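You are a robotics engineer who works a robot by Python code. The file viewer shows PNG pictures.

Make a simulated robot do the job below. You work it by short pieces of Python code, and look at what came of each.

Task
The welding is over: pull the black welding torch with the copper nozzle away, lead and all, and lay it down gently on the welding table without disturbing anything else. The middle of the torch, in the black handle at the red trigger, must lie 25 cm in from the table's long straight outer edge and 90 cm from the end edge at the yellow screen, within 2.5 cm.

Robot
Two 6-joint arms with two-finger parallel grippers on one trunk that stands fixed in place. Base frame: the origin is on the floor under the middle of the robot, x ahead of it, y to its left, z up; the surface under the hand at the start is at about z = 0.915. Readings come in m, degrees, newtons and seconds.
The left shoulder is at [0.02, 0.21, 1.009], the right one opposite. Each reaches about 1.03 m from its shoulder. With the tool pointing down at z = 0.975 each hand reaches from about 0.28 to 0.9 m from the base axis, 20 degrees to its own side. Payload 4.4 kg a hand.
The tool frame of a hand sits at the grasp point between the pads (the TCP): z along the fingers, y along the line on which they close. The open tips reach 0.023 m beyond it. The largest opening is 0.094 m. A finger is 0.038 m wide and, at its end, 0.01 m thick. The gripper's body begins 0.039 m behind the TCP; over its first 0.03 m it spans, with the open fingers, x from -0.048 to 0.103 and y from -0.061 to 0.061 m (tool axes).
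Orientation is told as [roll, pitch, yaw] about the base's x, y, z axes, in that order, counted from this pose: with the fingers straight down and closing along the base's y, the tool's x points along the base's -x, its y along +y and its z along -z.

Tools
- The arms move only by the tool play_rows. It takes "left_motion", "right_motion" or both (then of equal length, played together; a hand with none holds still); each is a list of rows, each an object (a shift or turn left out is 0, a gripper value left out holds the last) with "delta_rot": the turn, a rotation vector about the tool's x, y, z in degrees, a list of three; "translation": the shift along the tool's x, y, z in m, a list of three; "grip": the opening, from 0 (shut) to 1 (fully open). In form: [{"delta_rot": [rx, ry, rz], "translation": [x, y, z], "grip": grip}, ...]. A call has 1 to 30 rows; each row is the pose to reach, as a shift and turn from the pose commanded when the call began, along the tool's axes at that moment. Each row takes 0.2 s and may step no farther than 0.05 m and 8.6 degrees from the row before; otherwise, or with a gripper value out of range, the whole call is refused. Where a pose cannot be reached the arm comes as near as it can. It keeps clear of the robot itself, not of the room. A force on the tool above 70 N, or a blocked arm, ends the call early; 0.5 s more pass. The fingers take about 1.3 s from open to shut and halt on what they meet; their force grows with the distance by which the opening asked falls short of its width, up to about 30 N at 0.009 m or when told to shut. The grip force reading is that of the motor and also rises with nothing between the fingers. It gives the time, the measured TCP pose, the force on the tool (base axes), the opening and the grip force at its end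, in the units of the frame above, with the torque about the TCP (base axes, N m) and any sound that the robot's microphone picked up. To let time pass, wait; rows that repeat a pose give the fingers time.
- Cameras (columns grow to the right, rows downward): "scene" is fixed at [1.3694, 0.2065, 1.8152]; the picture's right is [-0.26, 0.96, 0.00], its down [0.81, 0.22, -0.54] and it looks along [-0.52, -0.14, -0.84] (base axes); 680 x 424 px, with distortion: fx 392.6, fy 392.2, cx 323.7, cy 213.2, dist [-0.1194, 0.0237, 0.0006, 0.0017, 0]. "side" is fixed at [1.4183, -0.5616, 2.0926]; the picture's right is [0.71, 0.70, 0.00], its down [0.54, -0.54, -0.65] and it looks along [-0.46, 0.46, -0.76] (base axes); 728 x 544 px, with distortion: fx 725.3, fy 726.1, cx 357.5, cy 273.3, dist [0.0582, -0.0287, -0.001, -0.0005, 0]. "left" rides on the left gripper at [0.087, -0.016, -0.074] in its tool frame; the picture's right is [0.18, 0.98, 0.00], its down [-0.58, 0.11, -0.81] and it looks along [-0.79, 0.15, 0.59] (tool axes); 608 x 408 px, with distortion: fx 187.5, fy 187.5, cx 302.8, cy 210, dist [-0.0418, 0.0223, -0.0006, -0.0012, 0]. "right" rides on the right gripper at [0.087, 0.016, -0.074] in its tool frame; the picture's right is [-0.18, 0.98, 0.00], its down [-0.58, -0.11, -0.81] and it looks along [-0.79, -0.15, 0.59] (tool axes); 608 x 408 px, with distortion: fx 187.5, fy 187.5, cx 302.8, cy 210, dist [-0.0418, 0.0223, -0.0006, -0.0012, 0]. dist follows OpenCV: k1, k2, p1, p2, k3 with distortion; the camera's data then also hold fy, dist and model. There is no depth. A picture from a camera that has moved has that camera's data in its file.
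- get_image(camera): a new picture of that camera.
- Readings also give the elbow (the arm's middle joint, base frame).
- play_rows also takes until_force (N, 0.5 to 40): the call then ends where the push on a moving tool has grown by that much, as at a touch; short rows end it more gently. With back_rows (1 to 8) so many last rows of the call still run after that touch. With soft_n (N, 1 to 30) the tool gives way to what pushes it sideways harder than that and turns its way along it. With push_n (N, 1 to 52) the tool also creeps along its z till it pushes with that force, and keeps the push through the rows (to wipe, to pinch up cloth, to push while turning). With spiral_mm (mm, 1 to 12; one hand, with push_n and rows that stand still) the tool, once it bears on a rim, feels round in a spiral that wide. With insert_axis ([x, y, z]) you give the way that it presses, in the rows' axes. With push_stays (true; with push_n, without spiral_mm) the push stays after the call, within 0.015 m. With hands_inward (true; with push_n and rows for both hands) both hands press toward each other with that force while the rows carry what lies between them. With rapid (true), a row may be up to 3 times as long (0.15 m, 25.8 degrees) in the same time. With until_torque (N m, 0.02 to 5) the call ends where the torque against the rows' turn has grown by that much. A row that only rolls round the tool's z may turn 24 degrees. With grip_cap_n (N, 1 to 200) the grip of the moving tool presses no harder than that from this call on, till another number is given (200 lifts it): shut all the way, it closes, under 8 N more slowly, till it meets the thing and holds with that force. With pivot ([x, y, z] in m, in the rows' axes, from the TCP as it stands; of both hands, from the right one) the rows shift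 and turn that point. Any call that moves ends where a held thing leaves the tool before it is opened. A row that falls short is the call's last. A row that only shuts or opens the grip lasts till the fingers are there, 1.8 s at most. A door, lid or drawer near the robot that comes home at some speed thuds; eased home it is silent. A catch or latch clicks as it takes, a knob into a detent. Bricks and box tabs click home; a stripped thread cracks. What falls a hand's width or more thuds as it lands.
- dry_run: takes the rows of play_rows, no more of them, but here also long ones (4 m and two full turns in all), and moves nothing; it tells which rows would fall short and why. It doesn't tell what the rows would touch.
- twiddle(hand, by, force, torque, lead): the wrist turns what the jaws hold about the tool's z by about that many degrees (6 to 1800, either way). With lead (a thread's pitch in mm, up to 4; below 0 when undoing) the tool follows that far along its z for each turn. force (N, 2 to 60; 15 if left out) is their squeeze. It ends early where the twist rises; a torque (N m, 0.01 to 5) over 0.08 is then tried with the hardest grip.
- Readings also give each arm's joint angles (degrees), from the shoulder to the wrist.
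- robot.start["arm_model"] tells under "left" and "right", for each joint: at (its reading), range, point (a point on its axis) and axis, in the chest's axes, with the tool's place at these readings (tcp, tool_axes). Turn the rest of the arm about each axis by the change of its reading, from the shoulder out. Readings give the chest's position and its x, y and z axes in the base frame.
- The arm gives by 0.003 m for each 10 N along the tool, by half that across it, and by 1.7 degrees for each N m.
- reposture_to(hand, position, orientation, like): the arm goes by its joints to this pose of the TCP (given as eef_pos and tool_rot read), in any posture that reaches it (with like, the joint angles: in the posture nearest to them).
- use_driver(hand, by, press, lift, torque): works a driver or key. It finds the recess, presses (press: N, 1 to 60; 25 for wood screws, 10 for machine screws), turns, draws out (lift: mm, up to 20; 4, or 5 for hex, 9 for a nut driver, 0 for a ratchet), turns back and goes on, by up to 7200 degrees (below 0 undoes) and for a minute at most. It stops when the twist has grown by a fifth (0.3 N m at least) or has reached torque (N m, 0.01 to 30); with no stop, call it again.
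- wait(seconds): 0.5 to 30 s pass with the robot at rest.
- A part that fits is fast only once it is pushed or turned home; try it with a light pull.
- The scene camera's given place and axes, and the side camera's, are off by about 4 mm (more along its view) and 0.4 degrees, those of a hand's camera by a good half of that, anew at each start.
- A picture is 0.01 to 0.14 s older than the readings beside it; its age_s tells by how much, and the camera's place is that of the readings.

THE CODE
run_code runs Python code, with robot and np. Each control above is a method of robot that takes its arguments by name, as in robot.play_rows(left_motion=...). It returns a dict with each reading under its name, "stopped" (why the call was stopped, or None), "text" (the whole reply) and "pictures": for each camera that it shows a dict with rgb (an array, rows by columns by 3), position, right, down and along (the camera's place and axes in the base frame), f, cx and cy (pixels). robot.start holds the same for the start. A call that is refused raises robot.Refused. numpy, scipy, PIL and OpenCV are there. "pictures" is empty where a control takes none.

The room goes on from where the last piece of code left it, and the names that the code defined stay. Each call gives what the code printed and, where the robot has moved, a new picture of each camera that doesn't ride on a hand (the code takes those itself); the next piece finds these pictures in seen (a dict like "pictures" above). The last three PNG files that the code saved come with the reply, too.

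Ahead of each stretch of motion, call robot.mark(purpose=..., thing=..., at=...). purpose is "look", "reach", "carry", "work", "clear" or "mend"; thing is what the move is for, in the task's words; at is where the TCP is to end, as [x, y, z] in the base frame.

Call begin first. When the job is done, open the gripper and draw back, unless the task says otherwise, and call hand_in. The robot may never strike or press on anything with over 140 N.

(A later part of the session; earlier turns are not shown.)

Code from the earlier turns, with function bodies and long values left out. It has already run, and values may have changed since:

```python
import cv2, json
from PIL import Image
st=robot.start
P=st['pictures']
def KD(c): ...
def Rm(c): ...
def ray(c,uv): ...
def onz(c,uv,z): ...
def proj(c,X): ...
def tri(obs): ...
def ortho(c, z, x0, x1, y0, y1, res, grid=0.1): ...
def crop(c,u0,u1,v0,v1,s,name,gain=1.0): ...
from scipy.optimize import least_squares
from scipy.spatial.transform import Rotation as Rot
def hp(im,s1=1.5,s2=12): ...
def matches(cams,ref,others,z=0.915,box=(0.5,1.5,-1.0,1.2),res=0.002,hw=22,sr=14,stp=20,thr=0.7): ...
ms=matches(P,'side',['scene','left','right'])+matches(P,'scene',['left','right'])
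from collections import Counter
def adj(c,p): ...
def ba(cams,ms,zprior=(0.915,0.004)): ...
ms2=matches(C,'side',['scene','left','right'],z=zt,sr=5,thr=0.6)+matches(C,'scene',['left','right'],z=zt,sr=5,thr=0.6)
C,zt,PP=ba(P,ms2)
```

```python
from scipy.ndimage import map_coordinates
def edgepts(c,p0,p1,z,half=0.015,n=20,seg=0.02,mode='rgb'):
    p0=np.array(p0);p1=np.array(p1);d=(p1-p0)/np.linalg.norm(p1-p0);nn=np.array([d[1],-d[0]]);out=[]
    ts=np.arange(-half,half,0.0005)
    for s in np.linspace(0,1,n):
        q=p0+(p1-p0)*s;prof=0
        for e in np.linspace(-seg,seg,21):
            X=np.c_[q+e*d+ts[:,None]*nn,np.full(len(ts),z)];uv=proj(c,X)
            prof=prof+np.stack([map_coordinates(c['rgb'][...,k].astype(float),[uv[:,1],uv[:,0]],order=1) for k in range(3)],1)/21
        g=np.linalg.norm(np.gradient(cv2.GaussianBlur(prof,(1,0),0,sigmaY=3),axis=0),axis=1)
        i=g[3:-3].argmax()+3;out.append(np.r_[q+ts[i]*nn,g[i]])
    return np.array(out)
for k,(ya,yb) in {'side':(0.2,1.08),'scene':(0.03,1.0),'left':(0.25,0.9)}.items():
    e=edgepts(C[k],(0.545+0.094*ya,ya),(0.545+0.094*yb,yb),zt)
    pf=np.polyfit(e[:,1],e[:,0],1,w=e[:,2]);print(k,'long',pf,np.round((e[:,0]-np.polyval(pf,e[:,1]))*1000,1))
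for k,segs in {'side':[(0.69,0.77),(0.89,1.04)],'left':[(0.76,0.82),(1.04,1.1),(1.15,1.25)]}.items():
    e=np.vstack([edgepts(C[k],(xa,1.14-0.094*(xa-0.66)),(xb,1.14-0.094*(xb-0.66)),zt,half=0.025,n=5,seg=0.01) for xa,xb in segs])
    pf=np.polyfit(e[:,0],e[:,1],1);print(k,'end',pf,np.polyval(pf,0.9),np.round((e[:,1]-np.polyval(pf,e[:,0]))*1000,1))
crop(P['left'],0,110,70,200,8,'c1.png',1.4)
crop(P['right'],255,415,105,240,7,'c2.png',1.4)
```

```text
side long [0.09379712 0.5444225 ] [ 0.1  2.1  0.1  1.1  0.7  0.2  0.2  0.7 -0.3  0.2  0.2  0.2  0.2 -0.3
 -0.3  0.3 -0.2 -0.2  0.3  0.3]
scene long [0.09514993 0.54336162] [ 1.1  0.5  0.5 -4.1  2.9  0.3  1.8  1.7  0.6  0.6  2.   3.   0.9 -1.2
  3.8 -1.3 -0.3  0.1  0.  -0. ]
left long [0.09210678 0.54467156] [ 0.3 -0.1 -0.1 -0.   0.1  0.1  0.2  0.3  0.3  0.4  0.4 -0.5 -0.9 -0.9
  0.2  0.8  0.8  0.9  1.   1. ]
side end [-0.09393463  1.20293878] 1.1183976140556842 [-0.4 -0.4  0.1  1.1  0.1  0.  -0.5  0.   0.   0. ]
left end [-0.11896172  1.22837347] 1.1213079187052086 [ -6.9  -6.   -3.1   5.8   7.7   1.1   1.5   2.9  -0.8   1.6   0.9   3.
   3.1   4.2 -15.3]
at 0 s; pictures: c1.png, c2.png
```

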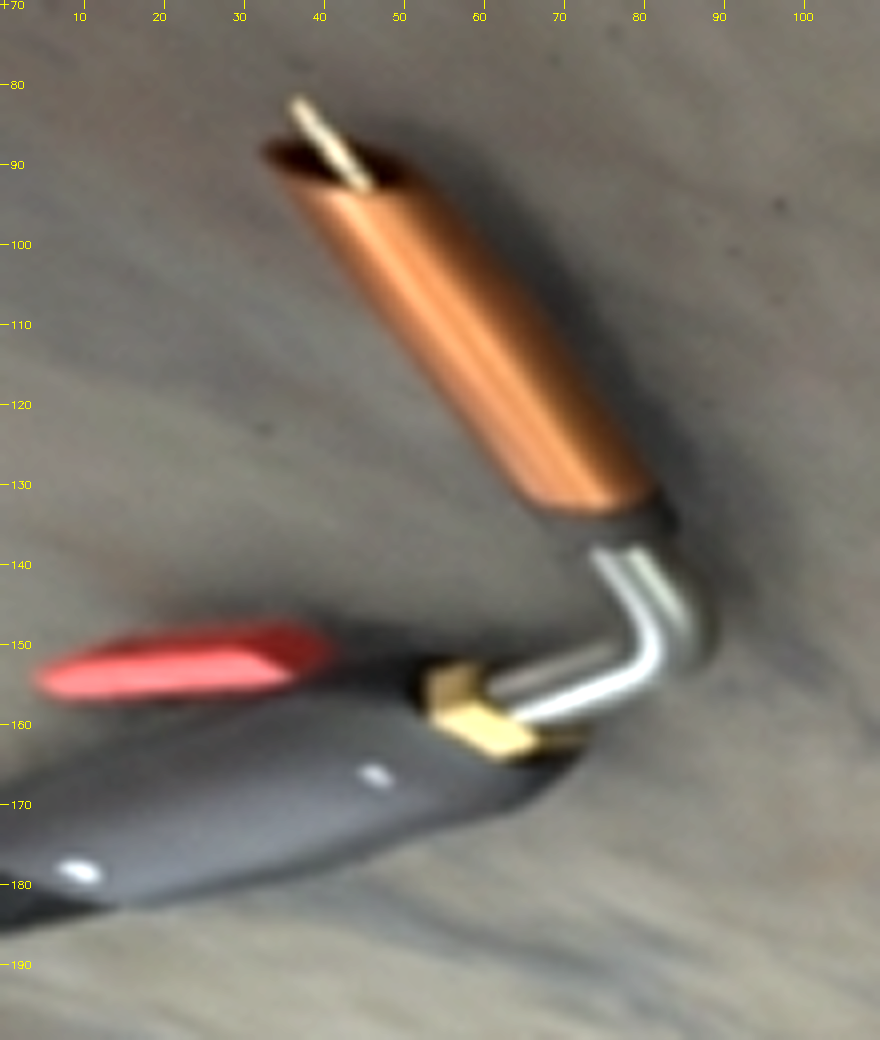

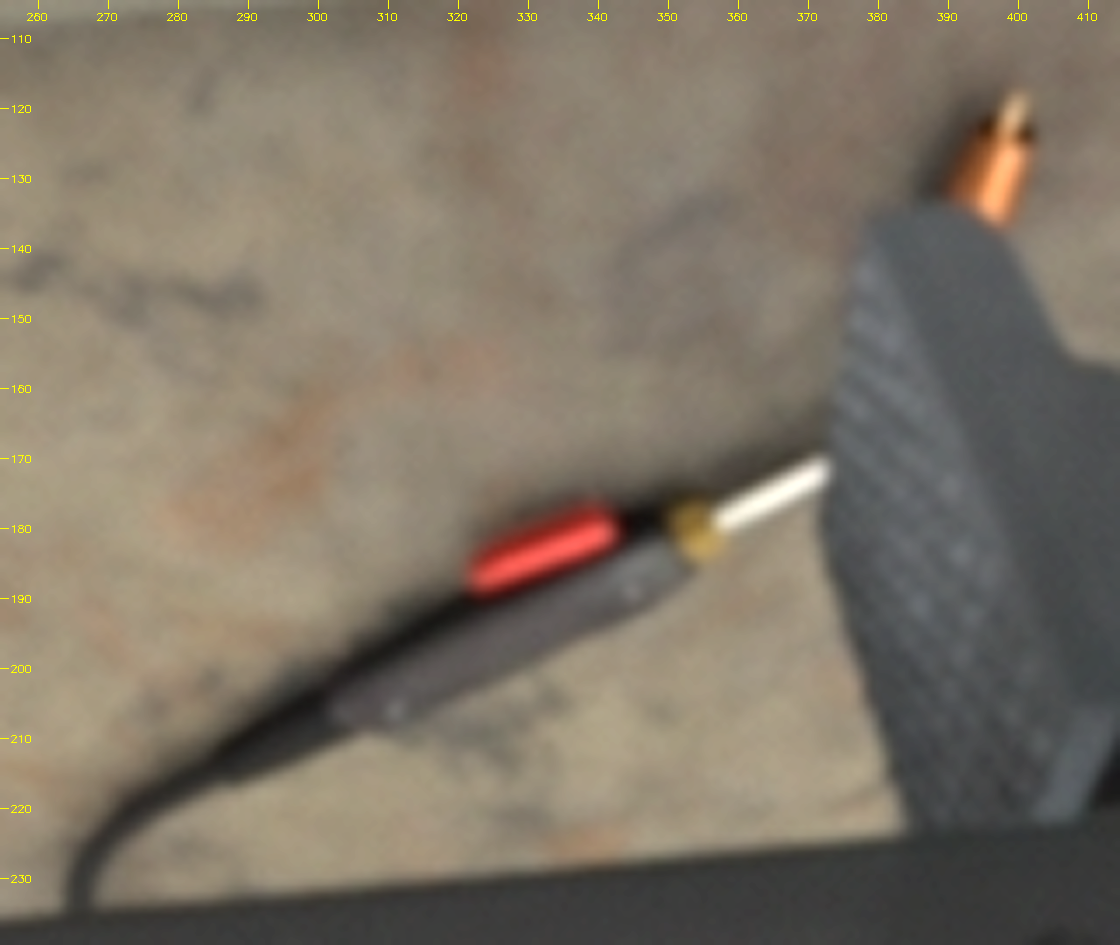

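```python
F={'rivF':{'side':(288.5,401.8),'scene':(237.1,203),'left':(46.5,166.4),'right':(345,188.7)},
'rivR':{'side':(267.1,458),'scene':(195.8,211.3),'left':(9.6,178.4),'right':(311,205.8)},
'nut':{'side':(295,390),'scene':(249.3,203.5),'left':(61.5,158.5),'right':(354.3,180.5)},
'wire':{'side':(273.8,320.5),'scene':(294.4,168.3),'left':(36.3,82),'right':(400.6,117.8)},
'nozB':{'side':(293,345),'scene':(282,186.8),'left':(73,131.5)},
'trigR':{'side':(262.7,424.5),'scene':(219.5,199.2),'left':(5,154),'right':(322,186.5)},
'trigF':{'side':(277,399.5),'scene':(239.3,197.8),'left':(37,151),'right':(342,179.3)},
'boot':{'side':(248,517),'scene':(161,221.7),'right':(287,214)},
'hR':{'side':(264.5,473.5),'scene':(188,216.3)}}
X={}
for n,o in F.items():
    X[n],e=tri([(C[k],np.array(v)) for k,v in o.items()]);print(n,X[n].round(4),e)
a=X['rivF']-X['rivR'];print(a, np.degrees(np.arctan2(a[1],a[0])));a=X['nut']-X['boot'];print(a,np.degrees(np.arctan2(a[1],a[0])))
a[2]=0;a/=np.linalg.norm(a);nrm=np.array([a[1],-a[0],0])
for n in X: d=X[n]-X['nut'];print(n,round(d@a,4),round(d@nrm,4),round(X[n][2]-zt,4))
sl=0.0939
A=np.array([[1,-sl],[sl,1]]);corner=np.linalg.solve(A,[0.5442,1.2032]);u=np.array([sl,1])/np.hypot(1,sl);nin=np.array([1,-sl])/np.hypot(1,sl)
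goal=corner-0.9*u+0.25*nin;print(corner,goal)
def aligned(c,z,o,a,s0=-0.3,s1=0.2,t0=-0.13,t1=0.06,res=0.0004):
    n=np.array([a[1],-a[0],0]);ss=np.arange(s0,s1,res);tt=np.arange(t0,t1,res);T,S=np.meshgrid(tt,ss,indexing='ij')
    Xs=np.array([o[0],o[1],z])+S.reshape(-1,1)*a+T.reshape(-1,1)*n
    uv=proj(c,Xs).astype(np.float32)
    im=cv2.remap(c['rgb'],uv[:,0].reshape(S.shape),uv[:,1].reshape(S.shape),cv2.INTER_CUBIC)
    im=np.clip(im*1.4,0,255).astype(np.uint8);ov=im.copy()
    for s in np.arange(np.ceil(s0/0.02)*0.02,s1,0.02):
        x=int((s-s0)/res);cv2.line(ov,(x,0),(x,im.shape[0]),(0,255,255),1)
        for q in(im,ov):cv2.putText(q,'%d'%round(s*100),(x+1,12),0,0.4,(255,255,0),1)
    for t in np.arange(np.ceil(t0/0.02)*0.02,t1,0.02):
        y=int((t-t0)/res);cv2.line(ov,(0,y),(im.shape[1],y),(0,255,255),1)
        for q in(im,ov):cv2.putText(q,'%d'%round(t*100),(1,y-1),0,0.4,(255,255,0),1)
    return cv2.addWeighted(im,0.75,ov,0.25,0)
Image.fromarray(np.vstack([aligned(C[k],X['nut'][2],X['nut'],a) for k in('side','scene')])).save('c1.png')
Image.fromarray(np.vstack([aligned(C[k],X['nut'][2],X['nut'],a) for k in('left','right')])).save('c2.png')
```

```text
rivF [ 0.8619 -0.174   0.9446] [array([-0. ,  0.1]), array([ 0.2, -0. ]), array([ 0. , -0.5]), array([-0.1,  0.5])]
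rivR [ 0.9167 -0.2718  0.9451] [array([0.1, 0.1]), array([0.2, 0.1]), array([-0.5, -0.4]), array([-0. ,  0.3])]
nut [ 0.8469 -0.1469  0.9327] [array([-0.6,  0.9]), array([ 0.1, -0.3]), array([0.5, 0.2]), array([0.6, 0. ])]
wire [ 0.6967 -0.0657  0.929 ] [array([-0.3, -0. ]), array([0.1, 0.2]), array([-0.4, -0.3]), array([0. , 0.2])]
nozB [ 0.7711 -0.0788  0.9325] [array([0.9, 0. ]), array([-0.1, -0. ]), array([-1.4, -0.8])]
trigR [ 0.8558 -0.2325  0.932 ] [array([-0.6, -0.2]), array([-0.,  0.]), array([ 1.2, -0.2]), array([0. , 0.4])]
trigF [ 0.8372 -0.1798  0.931 ] [array([ 0.5, -0.1]), array([0.3, 0.4]), array([-1.8, -0. ]), array([-0.2, -0.2])]
boot [ 0.965  -0.3576  0.9302] [array([-0.5,  0.1]), array([0.6, 0.3]), array([-0.2,  0.3])]
hR [ 0.9314 -0.2912  0.9364] [array([0.2, 0.3]), array([ 0.1, -0.2])]
[-0.05477798  0.09785535 -0.00049891] 119.23946008740405
[-0.11808113  0.21066366  0.0025559 ] 119.27148923790011
rivF -0.0309 -0.0002 0.0321
rivR -0.1431 -0.0002 0.0326
nut 0.0 0.0 0.0202
wire 0.1443 -0.0913 0.0165
nozB 0.0965 -0.0328 0.02
trigR -0.079 -0.0341 0.0195
trigF -0.024 -0.0245 0.0185
boot -0.2415 0.0 0.0177
hR -0.1672 0.0032 0.0239
[0.65143663 1.1420301 ] [0.81620184 0.22259961]
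at 0 s; pictures: c1.png, c2.png
```

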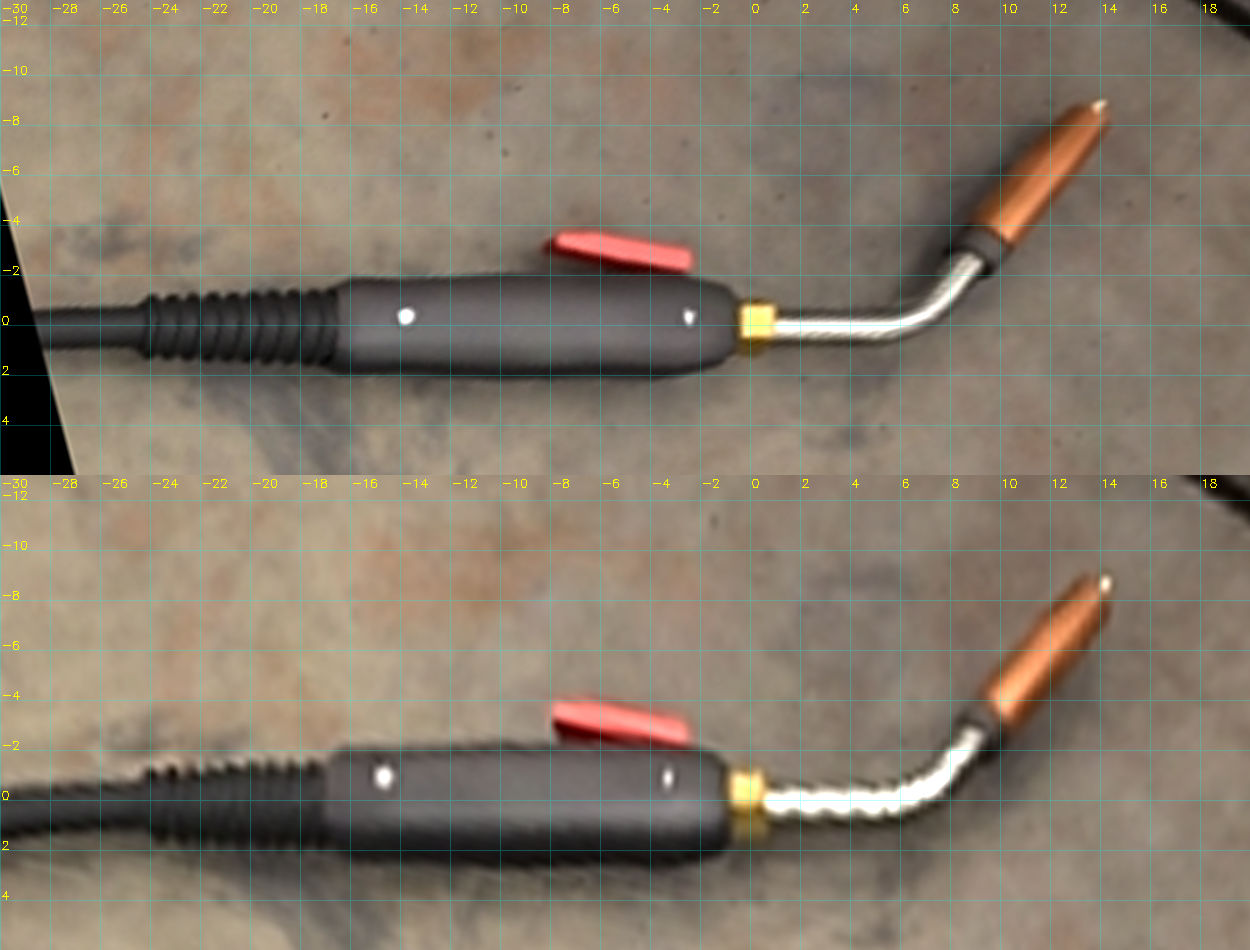

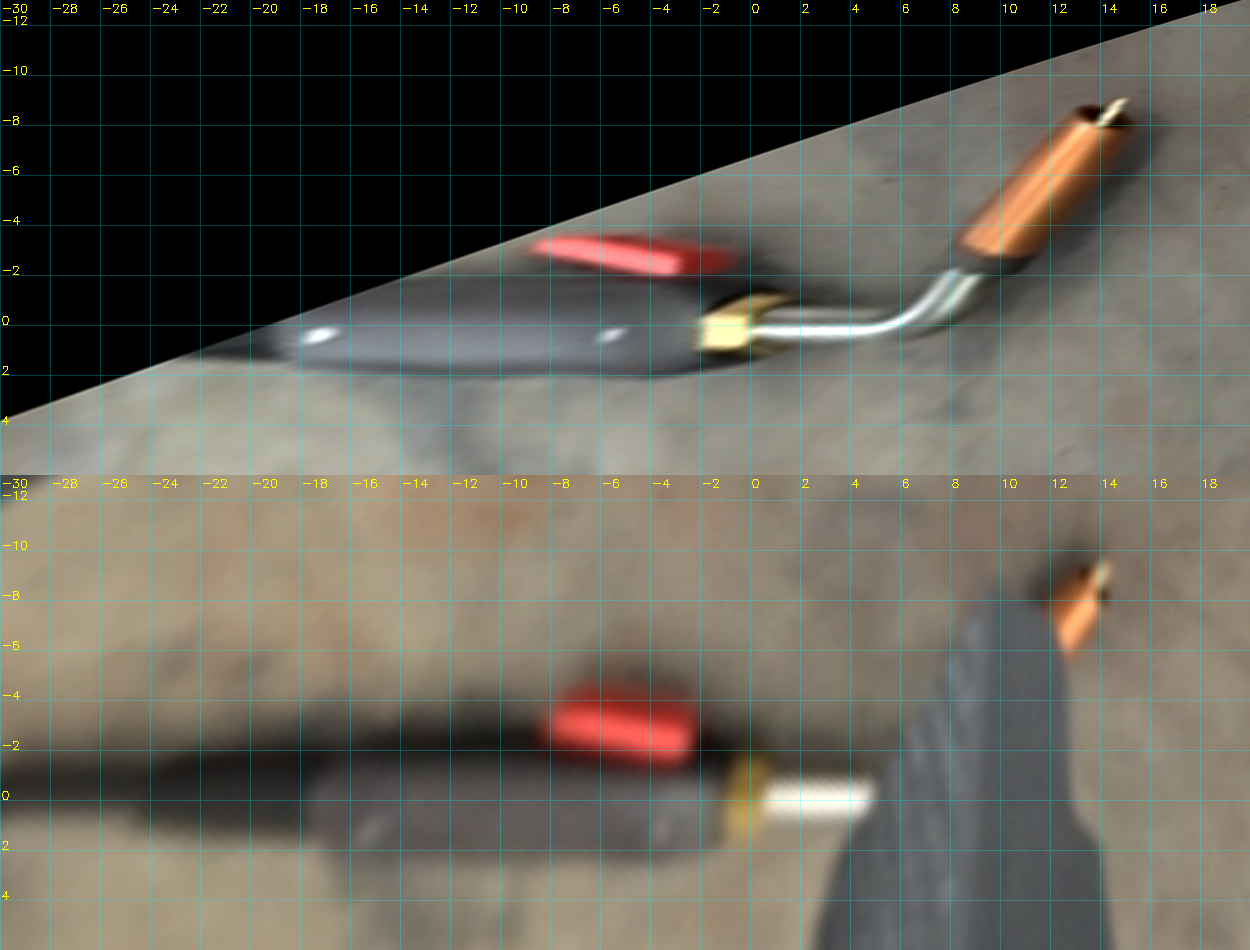

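```python
R0=np.array([[-1,0,0],[0,1,0],[0,0,-1.]])
def Rtool(rpy): return Rot.from_euler('xyz',rpy,degrees=True).as_matrix()@R0
def rpy(R): return Rot.from_matrix(R@R0.T).as_euler('xyz',degrees=True)
def frame(h):
    h=np.radians(h);a=np.array([np.cos(h),np.sin(h),0]);return a,np.array([a[1],-a[0],0])
def Rgr(h,th,ph):
    a,n=frame(h);R=np.c_[a,n,[0,0,-1]]
    R=Rot.from_rotvec(-a*np.radians(th)).as_matrix()@R
    R=R@Rot.from_rotvec([0,-np.radians(ph),0]).as_matrix()
    return R
print(Rgr(119.25,15,0)[:,2],Rgr(119.25,0,10)[:,2])
def rows_for(p0,Rc,poses):
    out=[]
    for q in poses:
        r={'translation':[float(v) for v in Rc.T@(q[0]-p0)],'delta_rot':[float(v) for v in Rot.from_matrix(Rc.T@q[1]).as_rotvec(degrees=True)]}
        if len(q)>2 and q[2] is not None: r['grip']=float(q[2])
        out.append(r)
    return out
S=np.array([0.02,-0.2097,1.0085])
pc=np.array(st['right_eef_pos']);Rc=Rtool(st['right_tool_rot'])
h0=119.25;a0,n0=frame(h0)
nut=X['nut'].copy();nut[2]=zt+0.016
def tcp_for(cen,R,th): 
    dc=(0.016-0.0295*np.sin(np.radians(th))-0.001)/np.cos(np.radians(th))
    return cen-R[:,2]*(0.023-dc)
for th in(10,12,13,14,16,18):
    R=Rgr(h0,th,0);p=tcp_for(nut-0.112*a0,R,th)
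    w=p-0.177*R[:,2]
    r=robot.dry_run(right_motion=rows_for(pc,Rc,[(p-0.08*R[:,2]-[0.01,0,0],R),(p,R)]))
    print('pick',th,p.round(4),round(np.linalg.norm(w-S),4),r['text'])
for h1,th in[(100,14),(100,16),(100,18),(105,16),(105,18),(110,18),(110,20),(119,20),(119,22)]:
    a1,n1=frame(h1);R=Rgr(h1,th,0);p=tcp_for(np.r_[goal,zt+0.016]-0.06*a1,R,th);w=p-0.177*R[:,2]
    r=robot.dry_run(right_motion=rows_for(pc,Rc,[(np.array([0.85,-0.1,1.0]),R),(p,R)]))
    print('place',h1,th,p.round(4),round(np.linalg.norm(w-S),4),r['text'])
```

```text
[ 0.22581858  0.12646448 -0.96592583] [ 0.08484819 -0.15150734 -0.98480775]
pick 10 [ 0.8997 -0.2457  0.9413] 0.8611 right hand would fall short: row 1, 2 (row 1: the arm is stretched; short by 0.009 m and 1.0 degrees; no clear posture reaches the last pose from here; it does with the tool turned by [15.0, -26.0, 0.0] degrees about the base axes)
pick 12 [ 0.8991 -0.246   0.9421] 0.8554 right hand would fall short: row 2 (row 2: the arm is stretched; short by 0.052 m and 0.0 degrees; no clear posture reaches the last pose from here; it does with the tool turned by [15.0, -26.0, 0.0] degrees about the base axes)
pick 13 [ 0.8988 -0.2462  0.9426] 0.8526 right hand would fall short: row 2 (row 2: the arm is stretched; short by 0.035 m and 0.0 degrees; no clear posture reaches the last pose from here; it does with the tool turned by [15.0, -26.0, 0.0] degrees about the base axes)
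pick 14 [ 0.8985 -0.2464  0.943 ] 0.8498 right hand would fall short: row 2 (row 2: the arm is stretched; short by 0.009 m and 0.0 degrees; no clear posture reaches the last pose from here; it does with the tool turned by [15.0, -26.0, 0.0] degrees about the base axes)
pick 16 [ 0.8978 -0.2467  0.9437] 0.8441 every row is in reach
pick 18 [ 0.8971 -0.2472  0.9445] 0.8384 every row is in reach
place 100 14 [0.8231 0.1629 0.943 ] 0.8506 right hand would fall short: row 2 (row 2: the arm is stretched; short by 0.012 m and 0.0 degrees; no clear posture reaches the last pose from here; it does with the tool turned by [24.0, -17.0, 5.0] degrees about the base axes)
place 100 16 [0.8223 0.1628 0.9437] 0.8441 every row is in reach
place 100 18 [0.8215 0.1626 0.9445] 0.8375 every row is in reach
place 105 16 [0.8275 0.1635 0.9437] 0.8481 right hand would fall short: row 2 (row 2: the arm is stretched; short by 0.005 m and 0.0 degrees; another posture of the arm reaches the last pose)
place 105 18 [0.8267 0.1633 0.9445] 0.8414 every row is in reach
place 110 18 [0.8318 0.1644 0.9445] 0.8459 every row is in reach
place 110 20 [0.831  0.1641 0.9452] 0.8391 every row is in reach
place 119 20 [0.84   0.1672 0.9452] 0.8484 right hand would fall short: row 2 (row 2: the arm is stretched; short by 0.003 m and 0.0 degrees; another posture of the arm reaches the last pose)
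place 119 22 [0.8392 0.1667 0.9459] 0.8415 every row is in reach
at 0 s; pictures: scene, side
```

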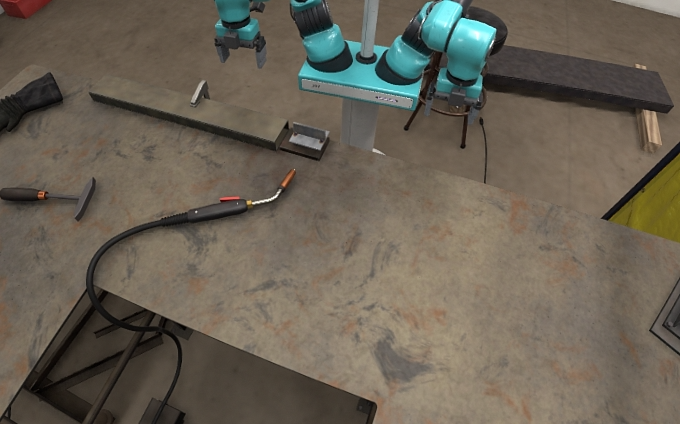

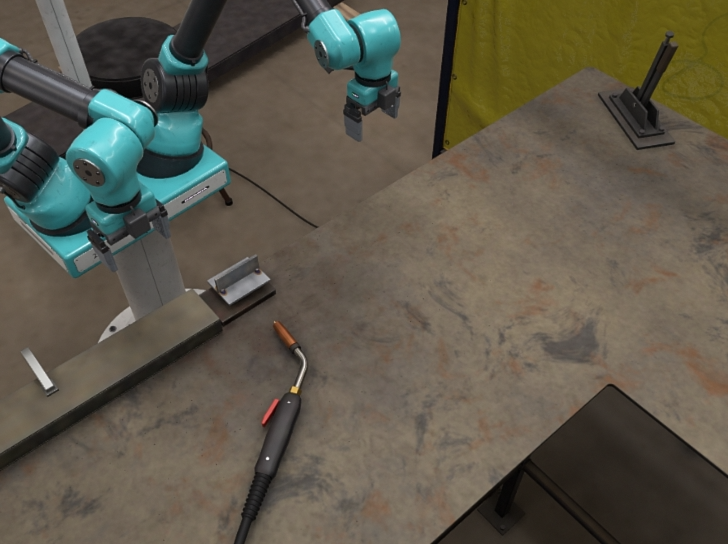

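```python
from scipy.spatial.transform import Slerp
TH=16
Rg=Rgr(h0,TH,1.0);cen=nut-0.113*a0;pg=tcp_for(cen,Rg,TH)
pre=pg-0.055*Rg[:,2]
def bez(pts,t):
    pts=[np.array(p,float) for p in pts]
    while len(pts)>1: pts=[(1-t)*p+t*q for p,q in zip(pts[:-1],pts[1:])]
    return pts[0]
def ease(t): return 0.5-0.5*np.cos(np.pi*np.clip(t,0,1))
def check(p0,Ra,poses):
    pp,RR=p0,Ra;m=[]
    for q in poses:
        m.append((np.linalg.norm(q[0]-pp),np.degrees(Rot.from_matrix(RR.T@q[1]).magnitude()),np.linalg.norm(q[0]-0.177*q[1][:,2]-S)));pp,RR=q[0],q[1]
    print('max step, turn, reach',np.max(m,0).round(4))
N=16;sl_=Slerp([0,1],Rot.from_matrix([Rc,Rg]))
poses=[(bez([pc,pre-0.09*Rg[:,2]-[0.01,0,0],pre],ease(i/N)),sl_(ease(i/(N-2))).as_matrix(),1-(1-0.64)*ease(i/N)) for i in range(1,N+1)]
check(pc,Rc,poses)
rows=rows_for(pc,Rc,poses)
d=robot.dry_run(right_motion=rows+rows_for(pc,Rc,[(pg,Rg)]));print(d['text'])
if 'every row is in reach' in d['text']:
    robot.mark(purpose='reach',thing='black welding torch',at=[float(v) for v in pg])
    r=robot.play_rows(right_motion=rows);print(r['text'],list(r['pictures']))
    pc,Rc=poses[-1][0],poses[-1][1]
    g1=robot.get_image(camera='right');H1=g1['pictures']['right']
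    crop(H1,0,608,0,408,2,'h1.png',1.3)
```

```text
max step, turn, reach [0.042  6.9821 0.8381]
every row is in reach
time: 3.6
left_eef_pos: [0.5987, 0.3091, 1.1726]
left_tool_rot: [-0.1, 0.0, 0.1]
left_contact_force: [-0.7, 0.3, -0.7]
left_torque: [-0.01, 0.0, -0.03]
left_finger_gap: 0.0938
left_grasp_force: 0.1
left_joint angles: [-8.8, 21.0, 0.0, 89.5, -20.7, 73.7, 15.4]
left_elbow: [0.2213, 0.3248, 1.4166]
right_eef_pos: [0.8856, -0.2543, 0.9946]
right_tool_rot: [16.2, -0.8, -60.8]
right_contact_force: [0.0, 1.0, 0.5]
right_torque: [0.0, 0.01, -0.01]
right_finger_gap: 0.0609
right_grasp_force: 0.1
right_joint angles: [-4.1, 66.0, 0.0, 30.3, -14.1, 70.3, 65.6]
right_elbow: [0.4624, -0.2299, 1.163]
right joints allow a turn about the tool's z of: [100.0, -230.0]
chest position: [0.0, -0.0001, 1.0085]
chest axes: [[1.0, 0.0, 0.0], [0.0, 1.0, 0.0], [0.0, 0.0, 1.0]] []
at 4 s; pictures: scene, side, h1.png
```

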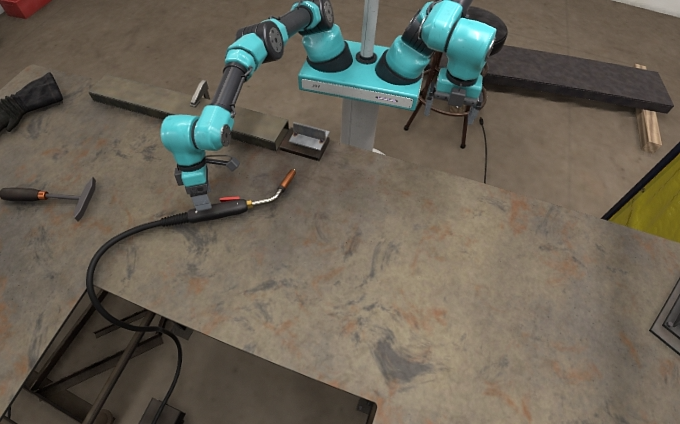

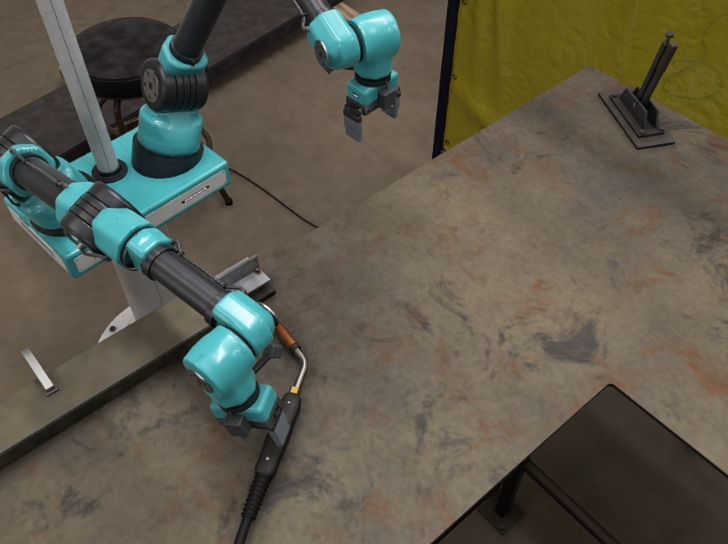

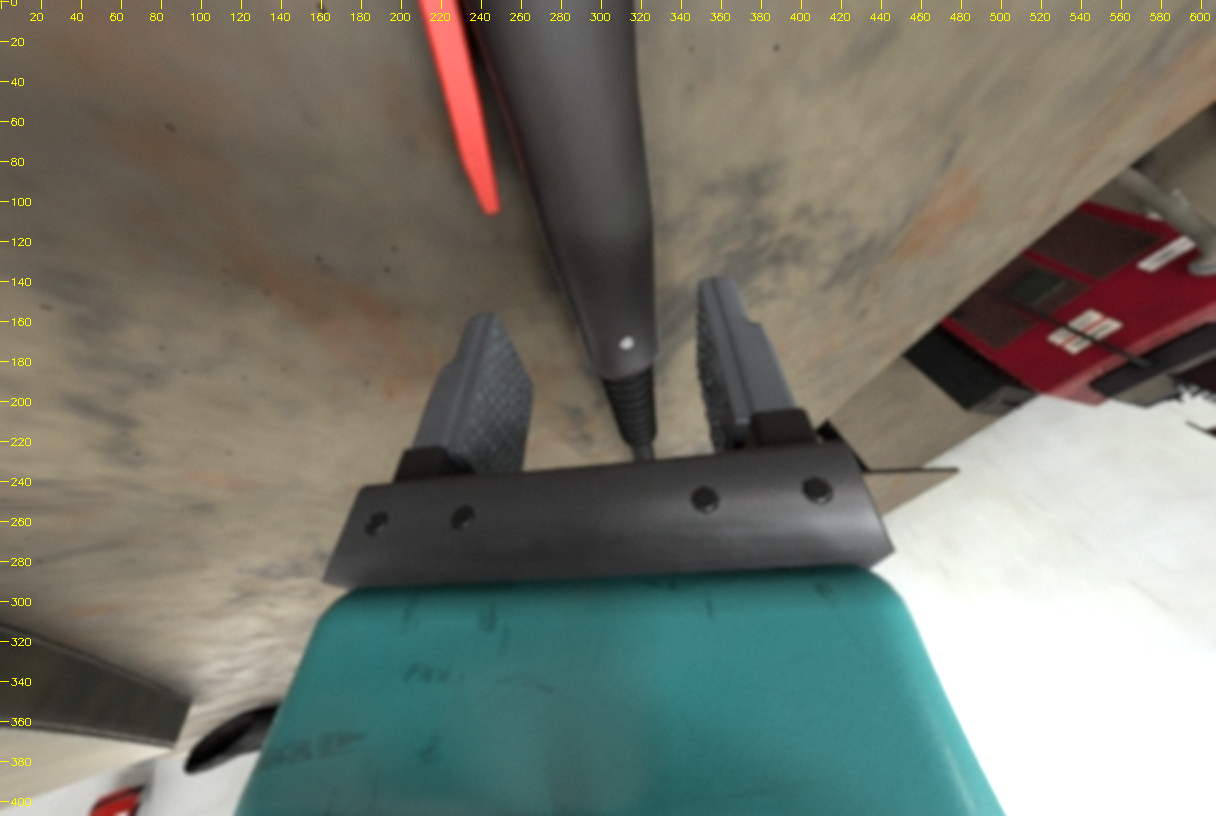

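```python
import warnings;warnings.filterwarnings('ignore')
p1=np.array(g1['right_eef_pos']) if 'right_eef_pos' in g1 else np.array(r['right_eef_pos'])
R1=Rtool(r['right_tool_rot'])
print(pc,p1,rpy(Rc),H1['position'],R1.T@(H1['position']-p1))
Rs=Rtool(st['right_tool_rot'])
def adj_hand(c,p,Rt):
    Q=Rt@Rs.T
    return adj(c,np.r_[Q@p[:3],Q@p[3:]])
Hc=adj_hand(H1,PP['right'],R1)
for nm,cc in(('raw',H1),('adj',Hc)):
    print(nm,'rivR',proj(cc,X['rivR']).round(1),'trigR',proj(cc,X['trigR']).round(1))
    g=0.0609/2
    print(proj(cc,[p1+R1@np.array(v) for v in[(0.019,-g,0.023),(-0.019,-g,0.023),(0.019,g,0.023),(-0.019,g,0.023),(0.019,-g-0.01,0.023),(0.019,g+0.01,0.023)]]).round(1))
crop(H1,200,400,80,250,6,'h1.png',1.5)
Image.fromarray(np.hstack([ortho(c,zt,0.7,1.1,-0.5,-0.1,0.0007,0.05) for c in(Hc,C['side'])])).save('c1.png')
```

```text
[ 0.88447682 -0.25394817  0.99660453] [ 0.8856 -0.2543  0.9946] [ 16.00231248  -0.96125799 -61.02566322] [ 0.8368 -0.1808  1.0696] [ 0.08691159  0.0147917  -0.07507511]
raw rivR [[315.2 171.7]] trigR [[249.5 107. ]]
[[253.  155.1]
 [271.9 193.8]
 [350.7 139.3]
 [350.  183.8]
 [238.4 157.5]
 [368.1 136.6]]
adj rivR [[314.1 169.1]] trigR [[246.8 102.2]]
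[[250.3 151.1]
 [270.  191.2]
 [350.2 134.6]
 [349.5 180.9]
 [235.4 153.7]
 [368.  131.8]]
at 4 s; pictures: h1.png, c1.png
```

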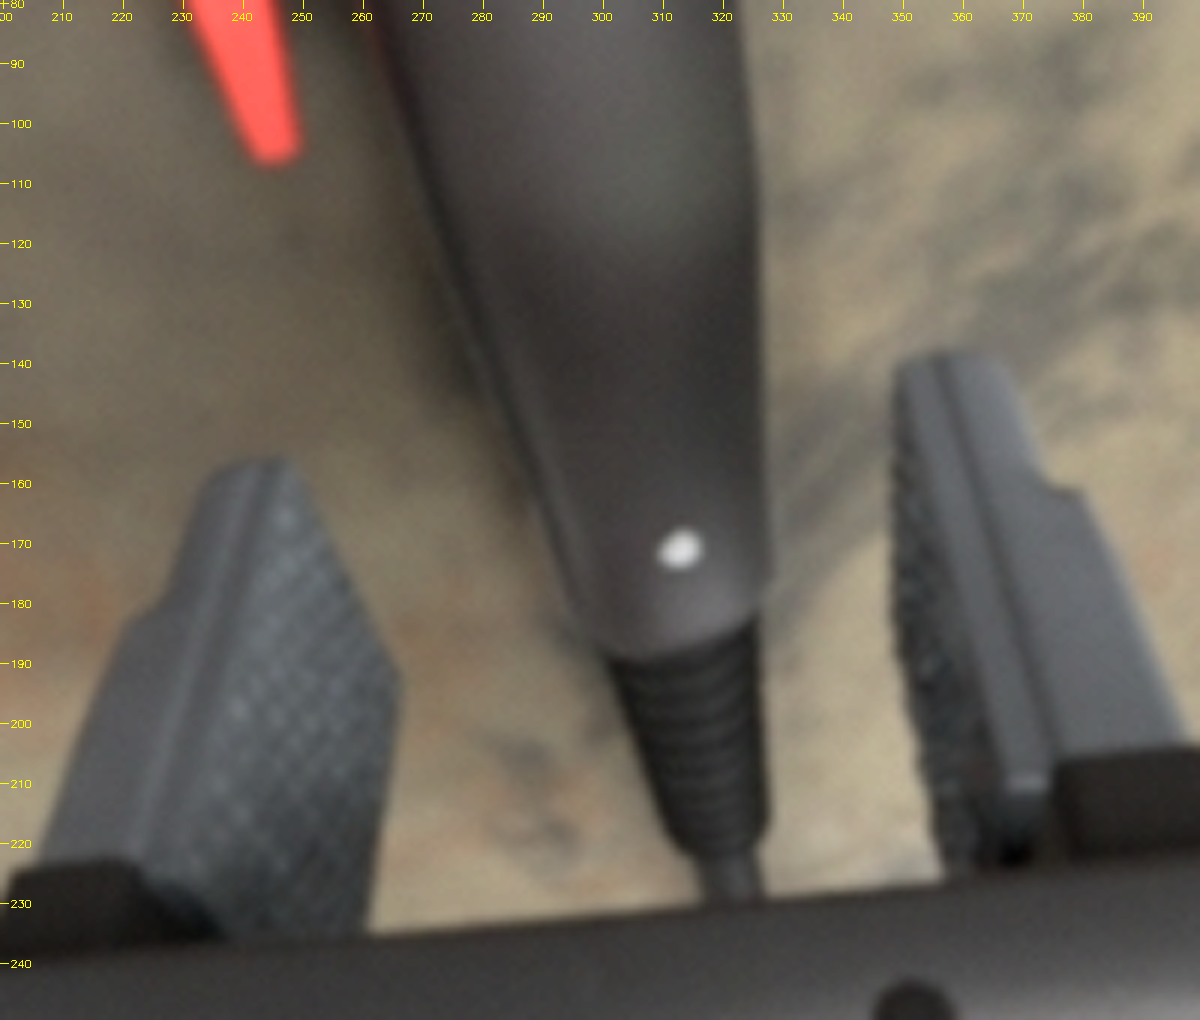

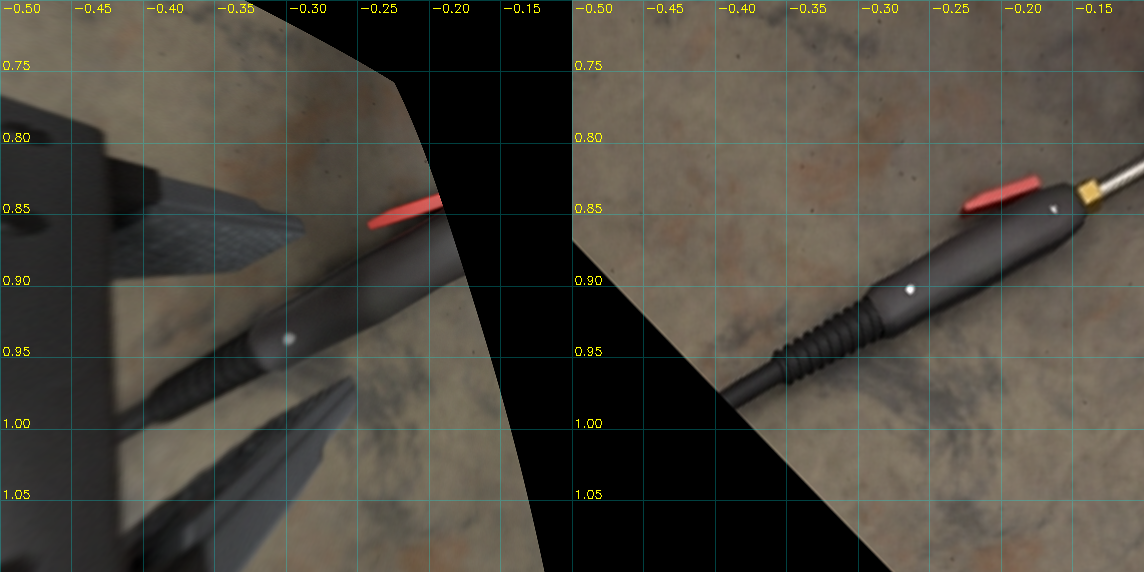

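```python
off=p1-pc
tgt=pg-off
fr=[0.1,0.2,0.3,0.4,0.5,0.6,0.7,0.79,0.87,0.93,0.97,1.0]
poses=[(pc+(tgt-pc)*f,Rg,0.53) for f in fr]
r=robot.play_rows(right_motion=rows_for(pc,Rc,poses),until_force=3.0)
def show(r): print('\n'.join(l for l in r['text'].split('\n') if not l.startswith(('left','chest'))),'\nstopped:',r['stopped'])
show(r);print(pg)
g2=robot.get_image(camera='right');H2=g2['pictures']['right'];crop(H2,100,500,0,280,3,'h1.png',1.5)
```

```text
time: 6.7
right_eef_pos: [0.8974, -0.2471, 0.948]
right_tool_rot: [16.1, -0.8, -60.9]
right_contact_force: [-0.3, -0.2, 0.0]
right_torque: [-0.04, 0.02, -0.02]
right_finger_gap: 0.0499
right_grasp_force: 0.3
right_joint angles: [-3.4, 70.9, 0.0, 26.8, -14.1, 68.9, 65.2]
right_elbow: [0.4734, -0.2242, 1.1255]
right joints allow a turn about the tool's z of: [100.0, -230.0]
stopped in row 12 (right hand): the force on the tool changed by as much as was asked; the commanded pose now lies on the row's line, as far along as the tool got 
stopped: stopped in row 12 (right hand): the force on the tool changed by as much as was asked; the commanded pose now lies on the row's line, as far along as the tool got
[ 0.89817092 -0.24737926  0.94374319]
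at 7 s; pictures: scene, side, h1.png
```

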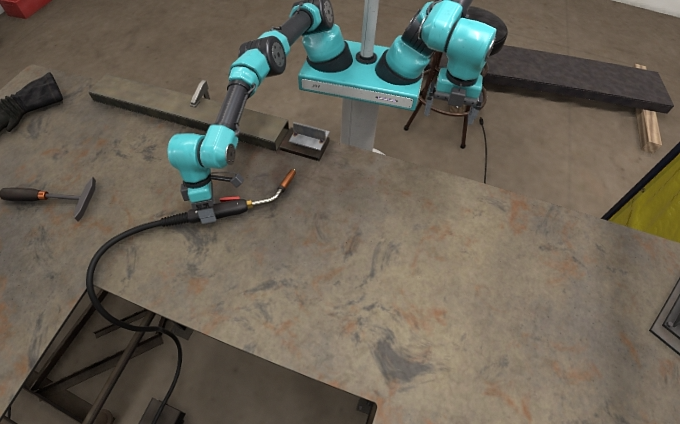

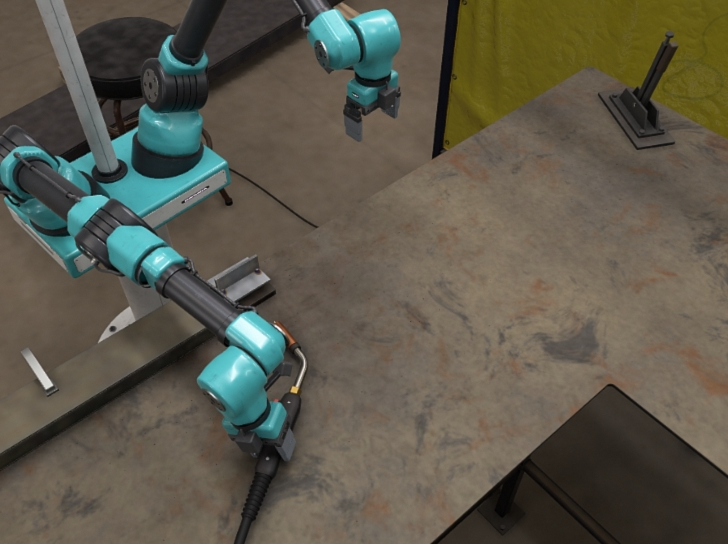

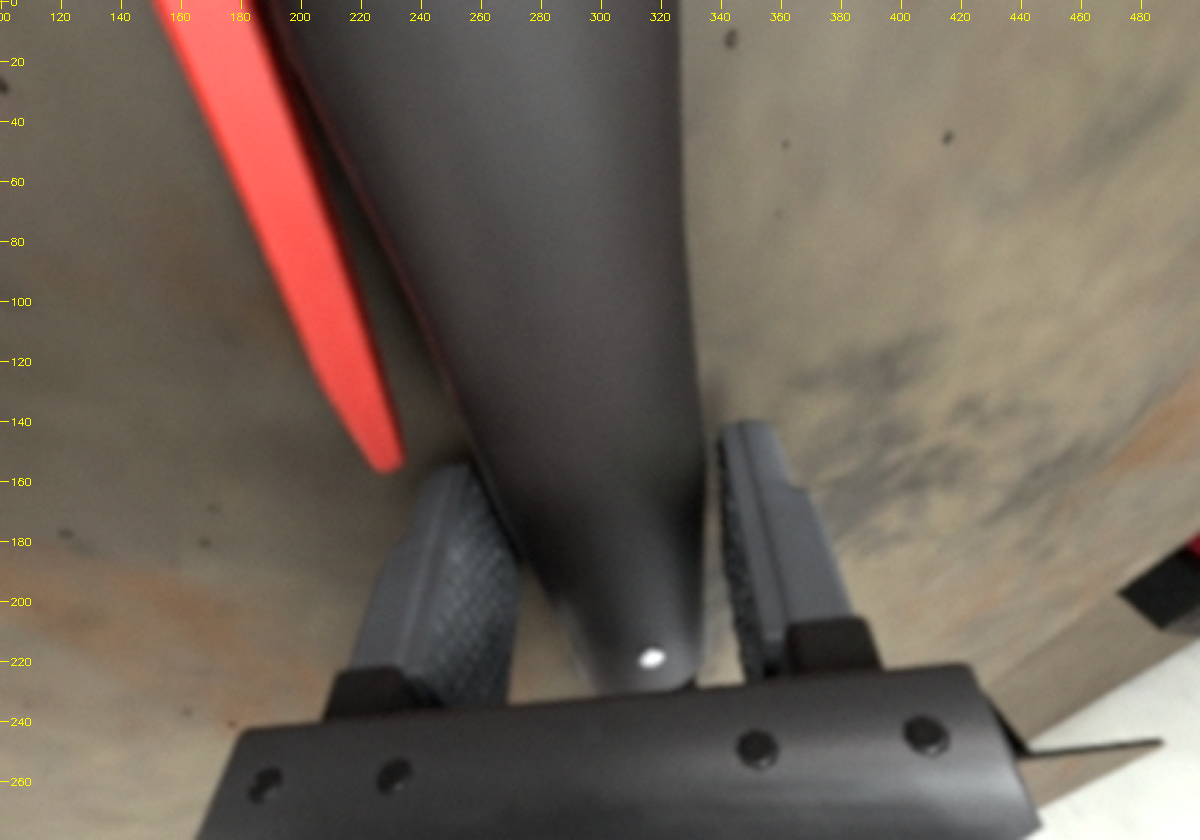

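```python
r=robot.play_rows(right_motion=[{'translation':[0,0,0.0018],'grip':0.44},{'translation':[0,0,0.0018],'grip':0.0},{'translation':[0,0,0.0018],'grip':0.0}])
show(r)
g3=robot.get_image(camera='right');H3=g3['pictures']['right'];crop(H3,100,500,0,280,3,'h1.png',1.5)
```

```text
time: 7.5
right_eef_pos: [0.897, -0.2478, 0.9474]
right_tool_rot: [16.1, -0.8, -61.1]
right_contact_force: [0.1, -0.4, 1.7]
right_mean force: [1.3, -0.23, 1.71]
right_torque: [-0.01, 0.01, 0.19]
right_finger_gap: 0.0431
right_grasp_force: 30.1
right_joint angles: [-3.4, 71.3, 0.0, 26.0, -14.1, 69.2, 65.2]
right_elbow: [0.4745, -0.2219, 1.1218]
right joints allow a turn about the tool's z of: [100.0, -230.0] 
stopped: None
at 8 s; pictures: scene, side, h1.png
```

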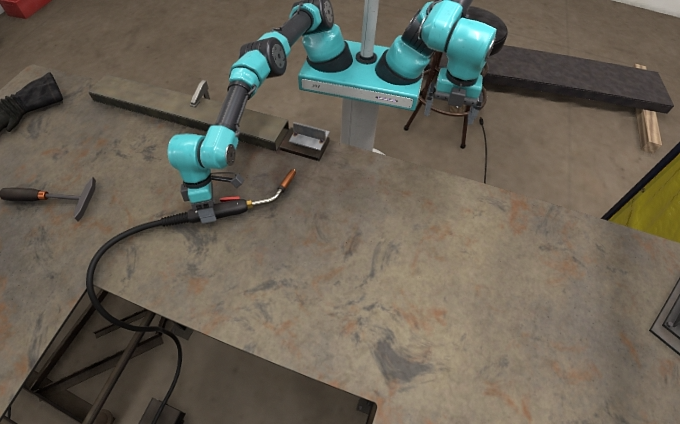

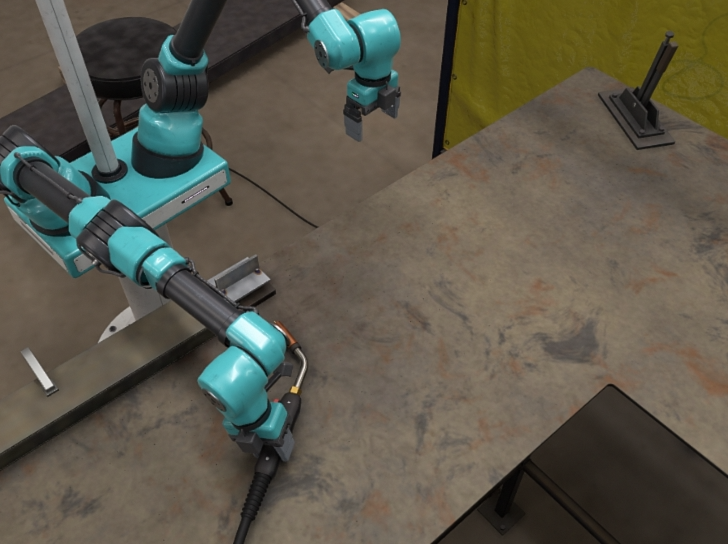

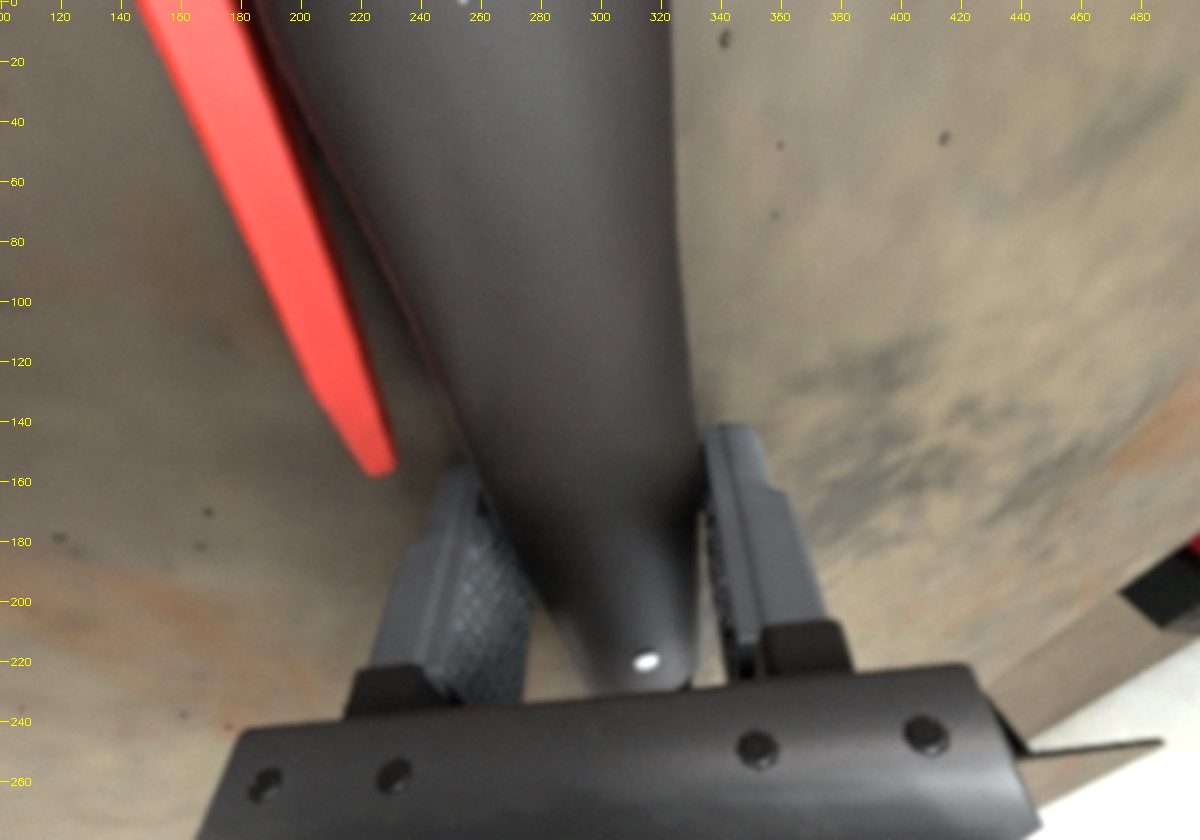

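```python
pgr=np.array(r['right_eef_pos']);Rgrm=Rtool(r['right_tool_rot'])
M0=nut-0.052*a0;M0[2]=0.931
m_tool=Rgrm.T@(M0-pgr);print(m_tool)
def final_pose(h1,th):
    R=Rgr(h1,th,1.0);return np.r_[goal,0.931]-R@m_tool,R
for h1,th in[(100,16),(103,16),(105,17),(105,18),(108,18)]:
    p,R=final_pose(h1,th);print(h1,th,p.round(4),np.linalg.norm(p-0.177*R[:,2]-S).round(4))
pf,Rf=final_pose(105,18)
pc=pgr.copy();Rc=Rg
e1=pc+np.array([-0.018,0.05,0.022])
N=7
poses=[(bez([pc,pc+[-0.005,0.0,0.02],e1],ease(i/N)),Rg) for i in range(1,N+1)]
check(pc,Rc,poses)
rows=rows_for(pc,Rc,poses);d=robot.dry_run(right_motion=rows);print(d['text'])
if 'every row is in reach' in d['text']:
    robot.mark(purpose='carry',thing='black welding torch with its lead',at=[float(v) for v in pf])
    r=robot.play_rows(right_motion=rows);show(r);pc=e1
    g4=robot.get_image(camera='right');H4=g4['pictures']['right'];crop(H4,100,500,0,280,3,'h1.png',1.5)
```

```text
[0.06077439 0.00070877 0.01639245]
100 16 [0.8213 0.1621 0.9476] 0.8442
103 16 [0.8245 0.1624 0.9476] 0.8464
105 17 [0.8263 0.1627 0.9475] 0.8447
105 18 [0.826  0.1626 0.9474] 0.8414
108 18 [0.8291 0.1632 0.9474] 0.8439
max step, turn, reach [0.0152 0.     0.8419]
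every row is in reach
time: 9.4
right_eef_pos: [0.8804, -0.1989, 0.9654]
right_tool_rot: [16.2, -1.2, -60.2]
right_contact_force: [3.5, -1.2, -6.5]
right_torque: [-0.2, -0.14, 0.47]
right_finger_gap: 0.0427
right_grasp_force: 29.9
right_joint angles: [-7.2, 64.7, 0.0, 40.7, -16.1, 62.3, 70.6]
right_elbow: [0.4569, -0.2164, 1.1803]
right joints allow a turn about the tool's z of: [100.0, -240.0] 
stopped: None
at 9 s; pictures: scene, side, h1.png
```

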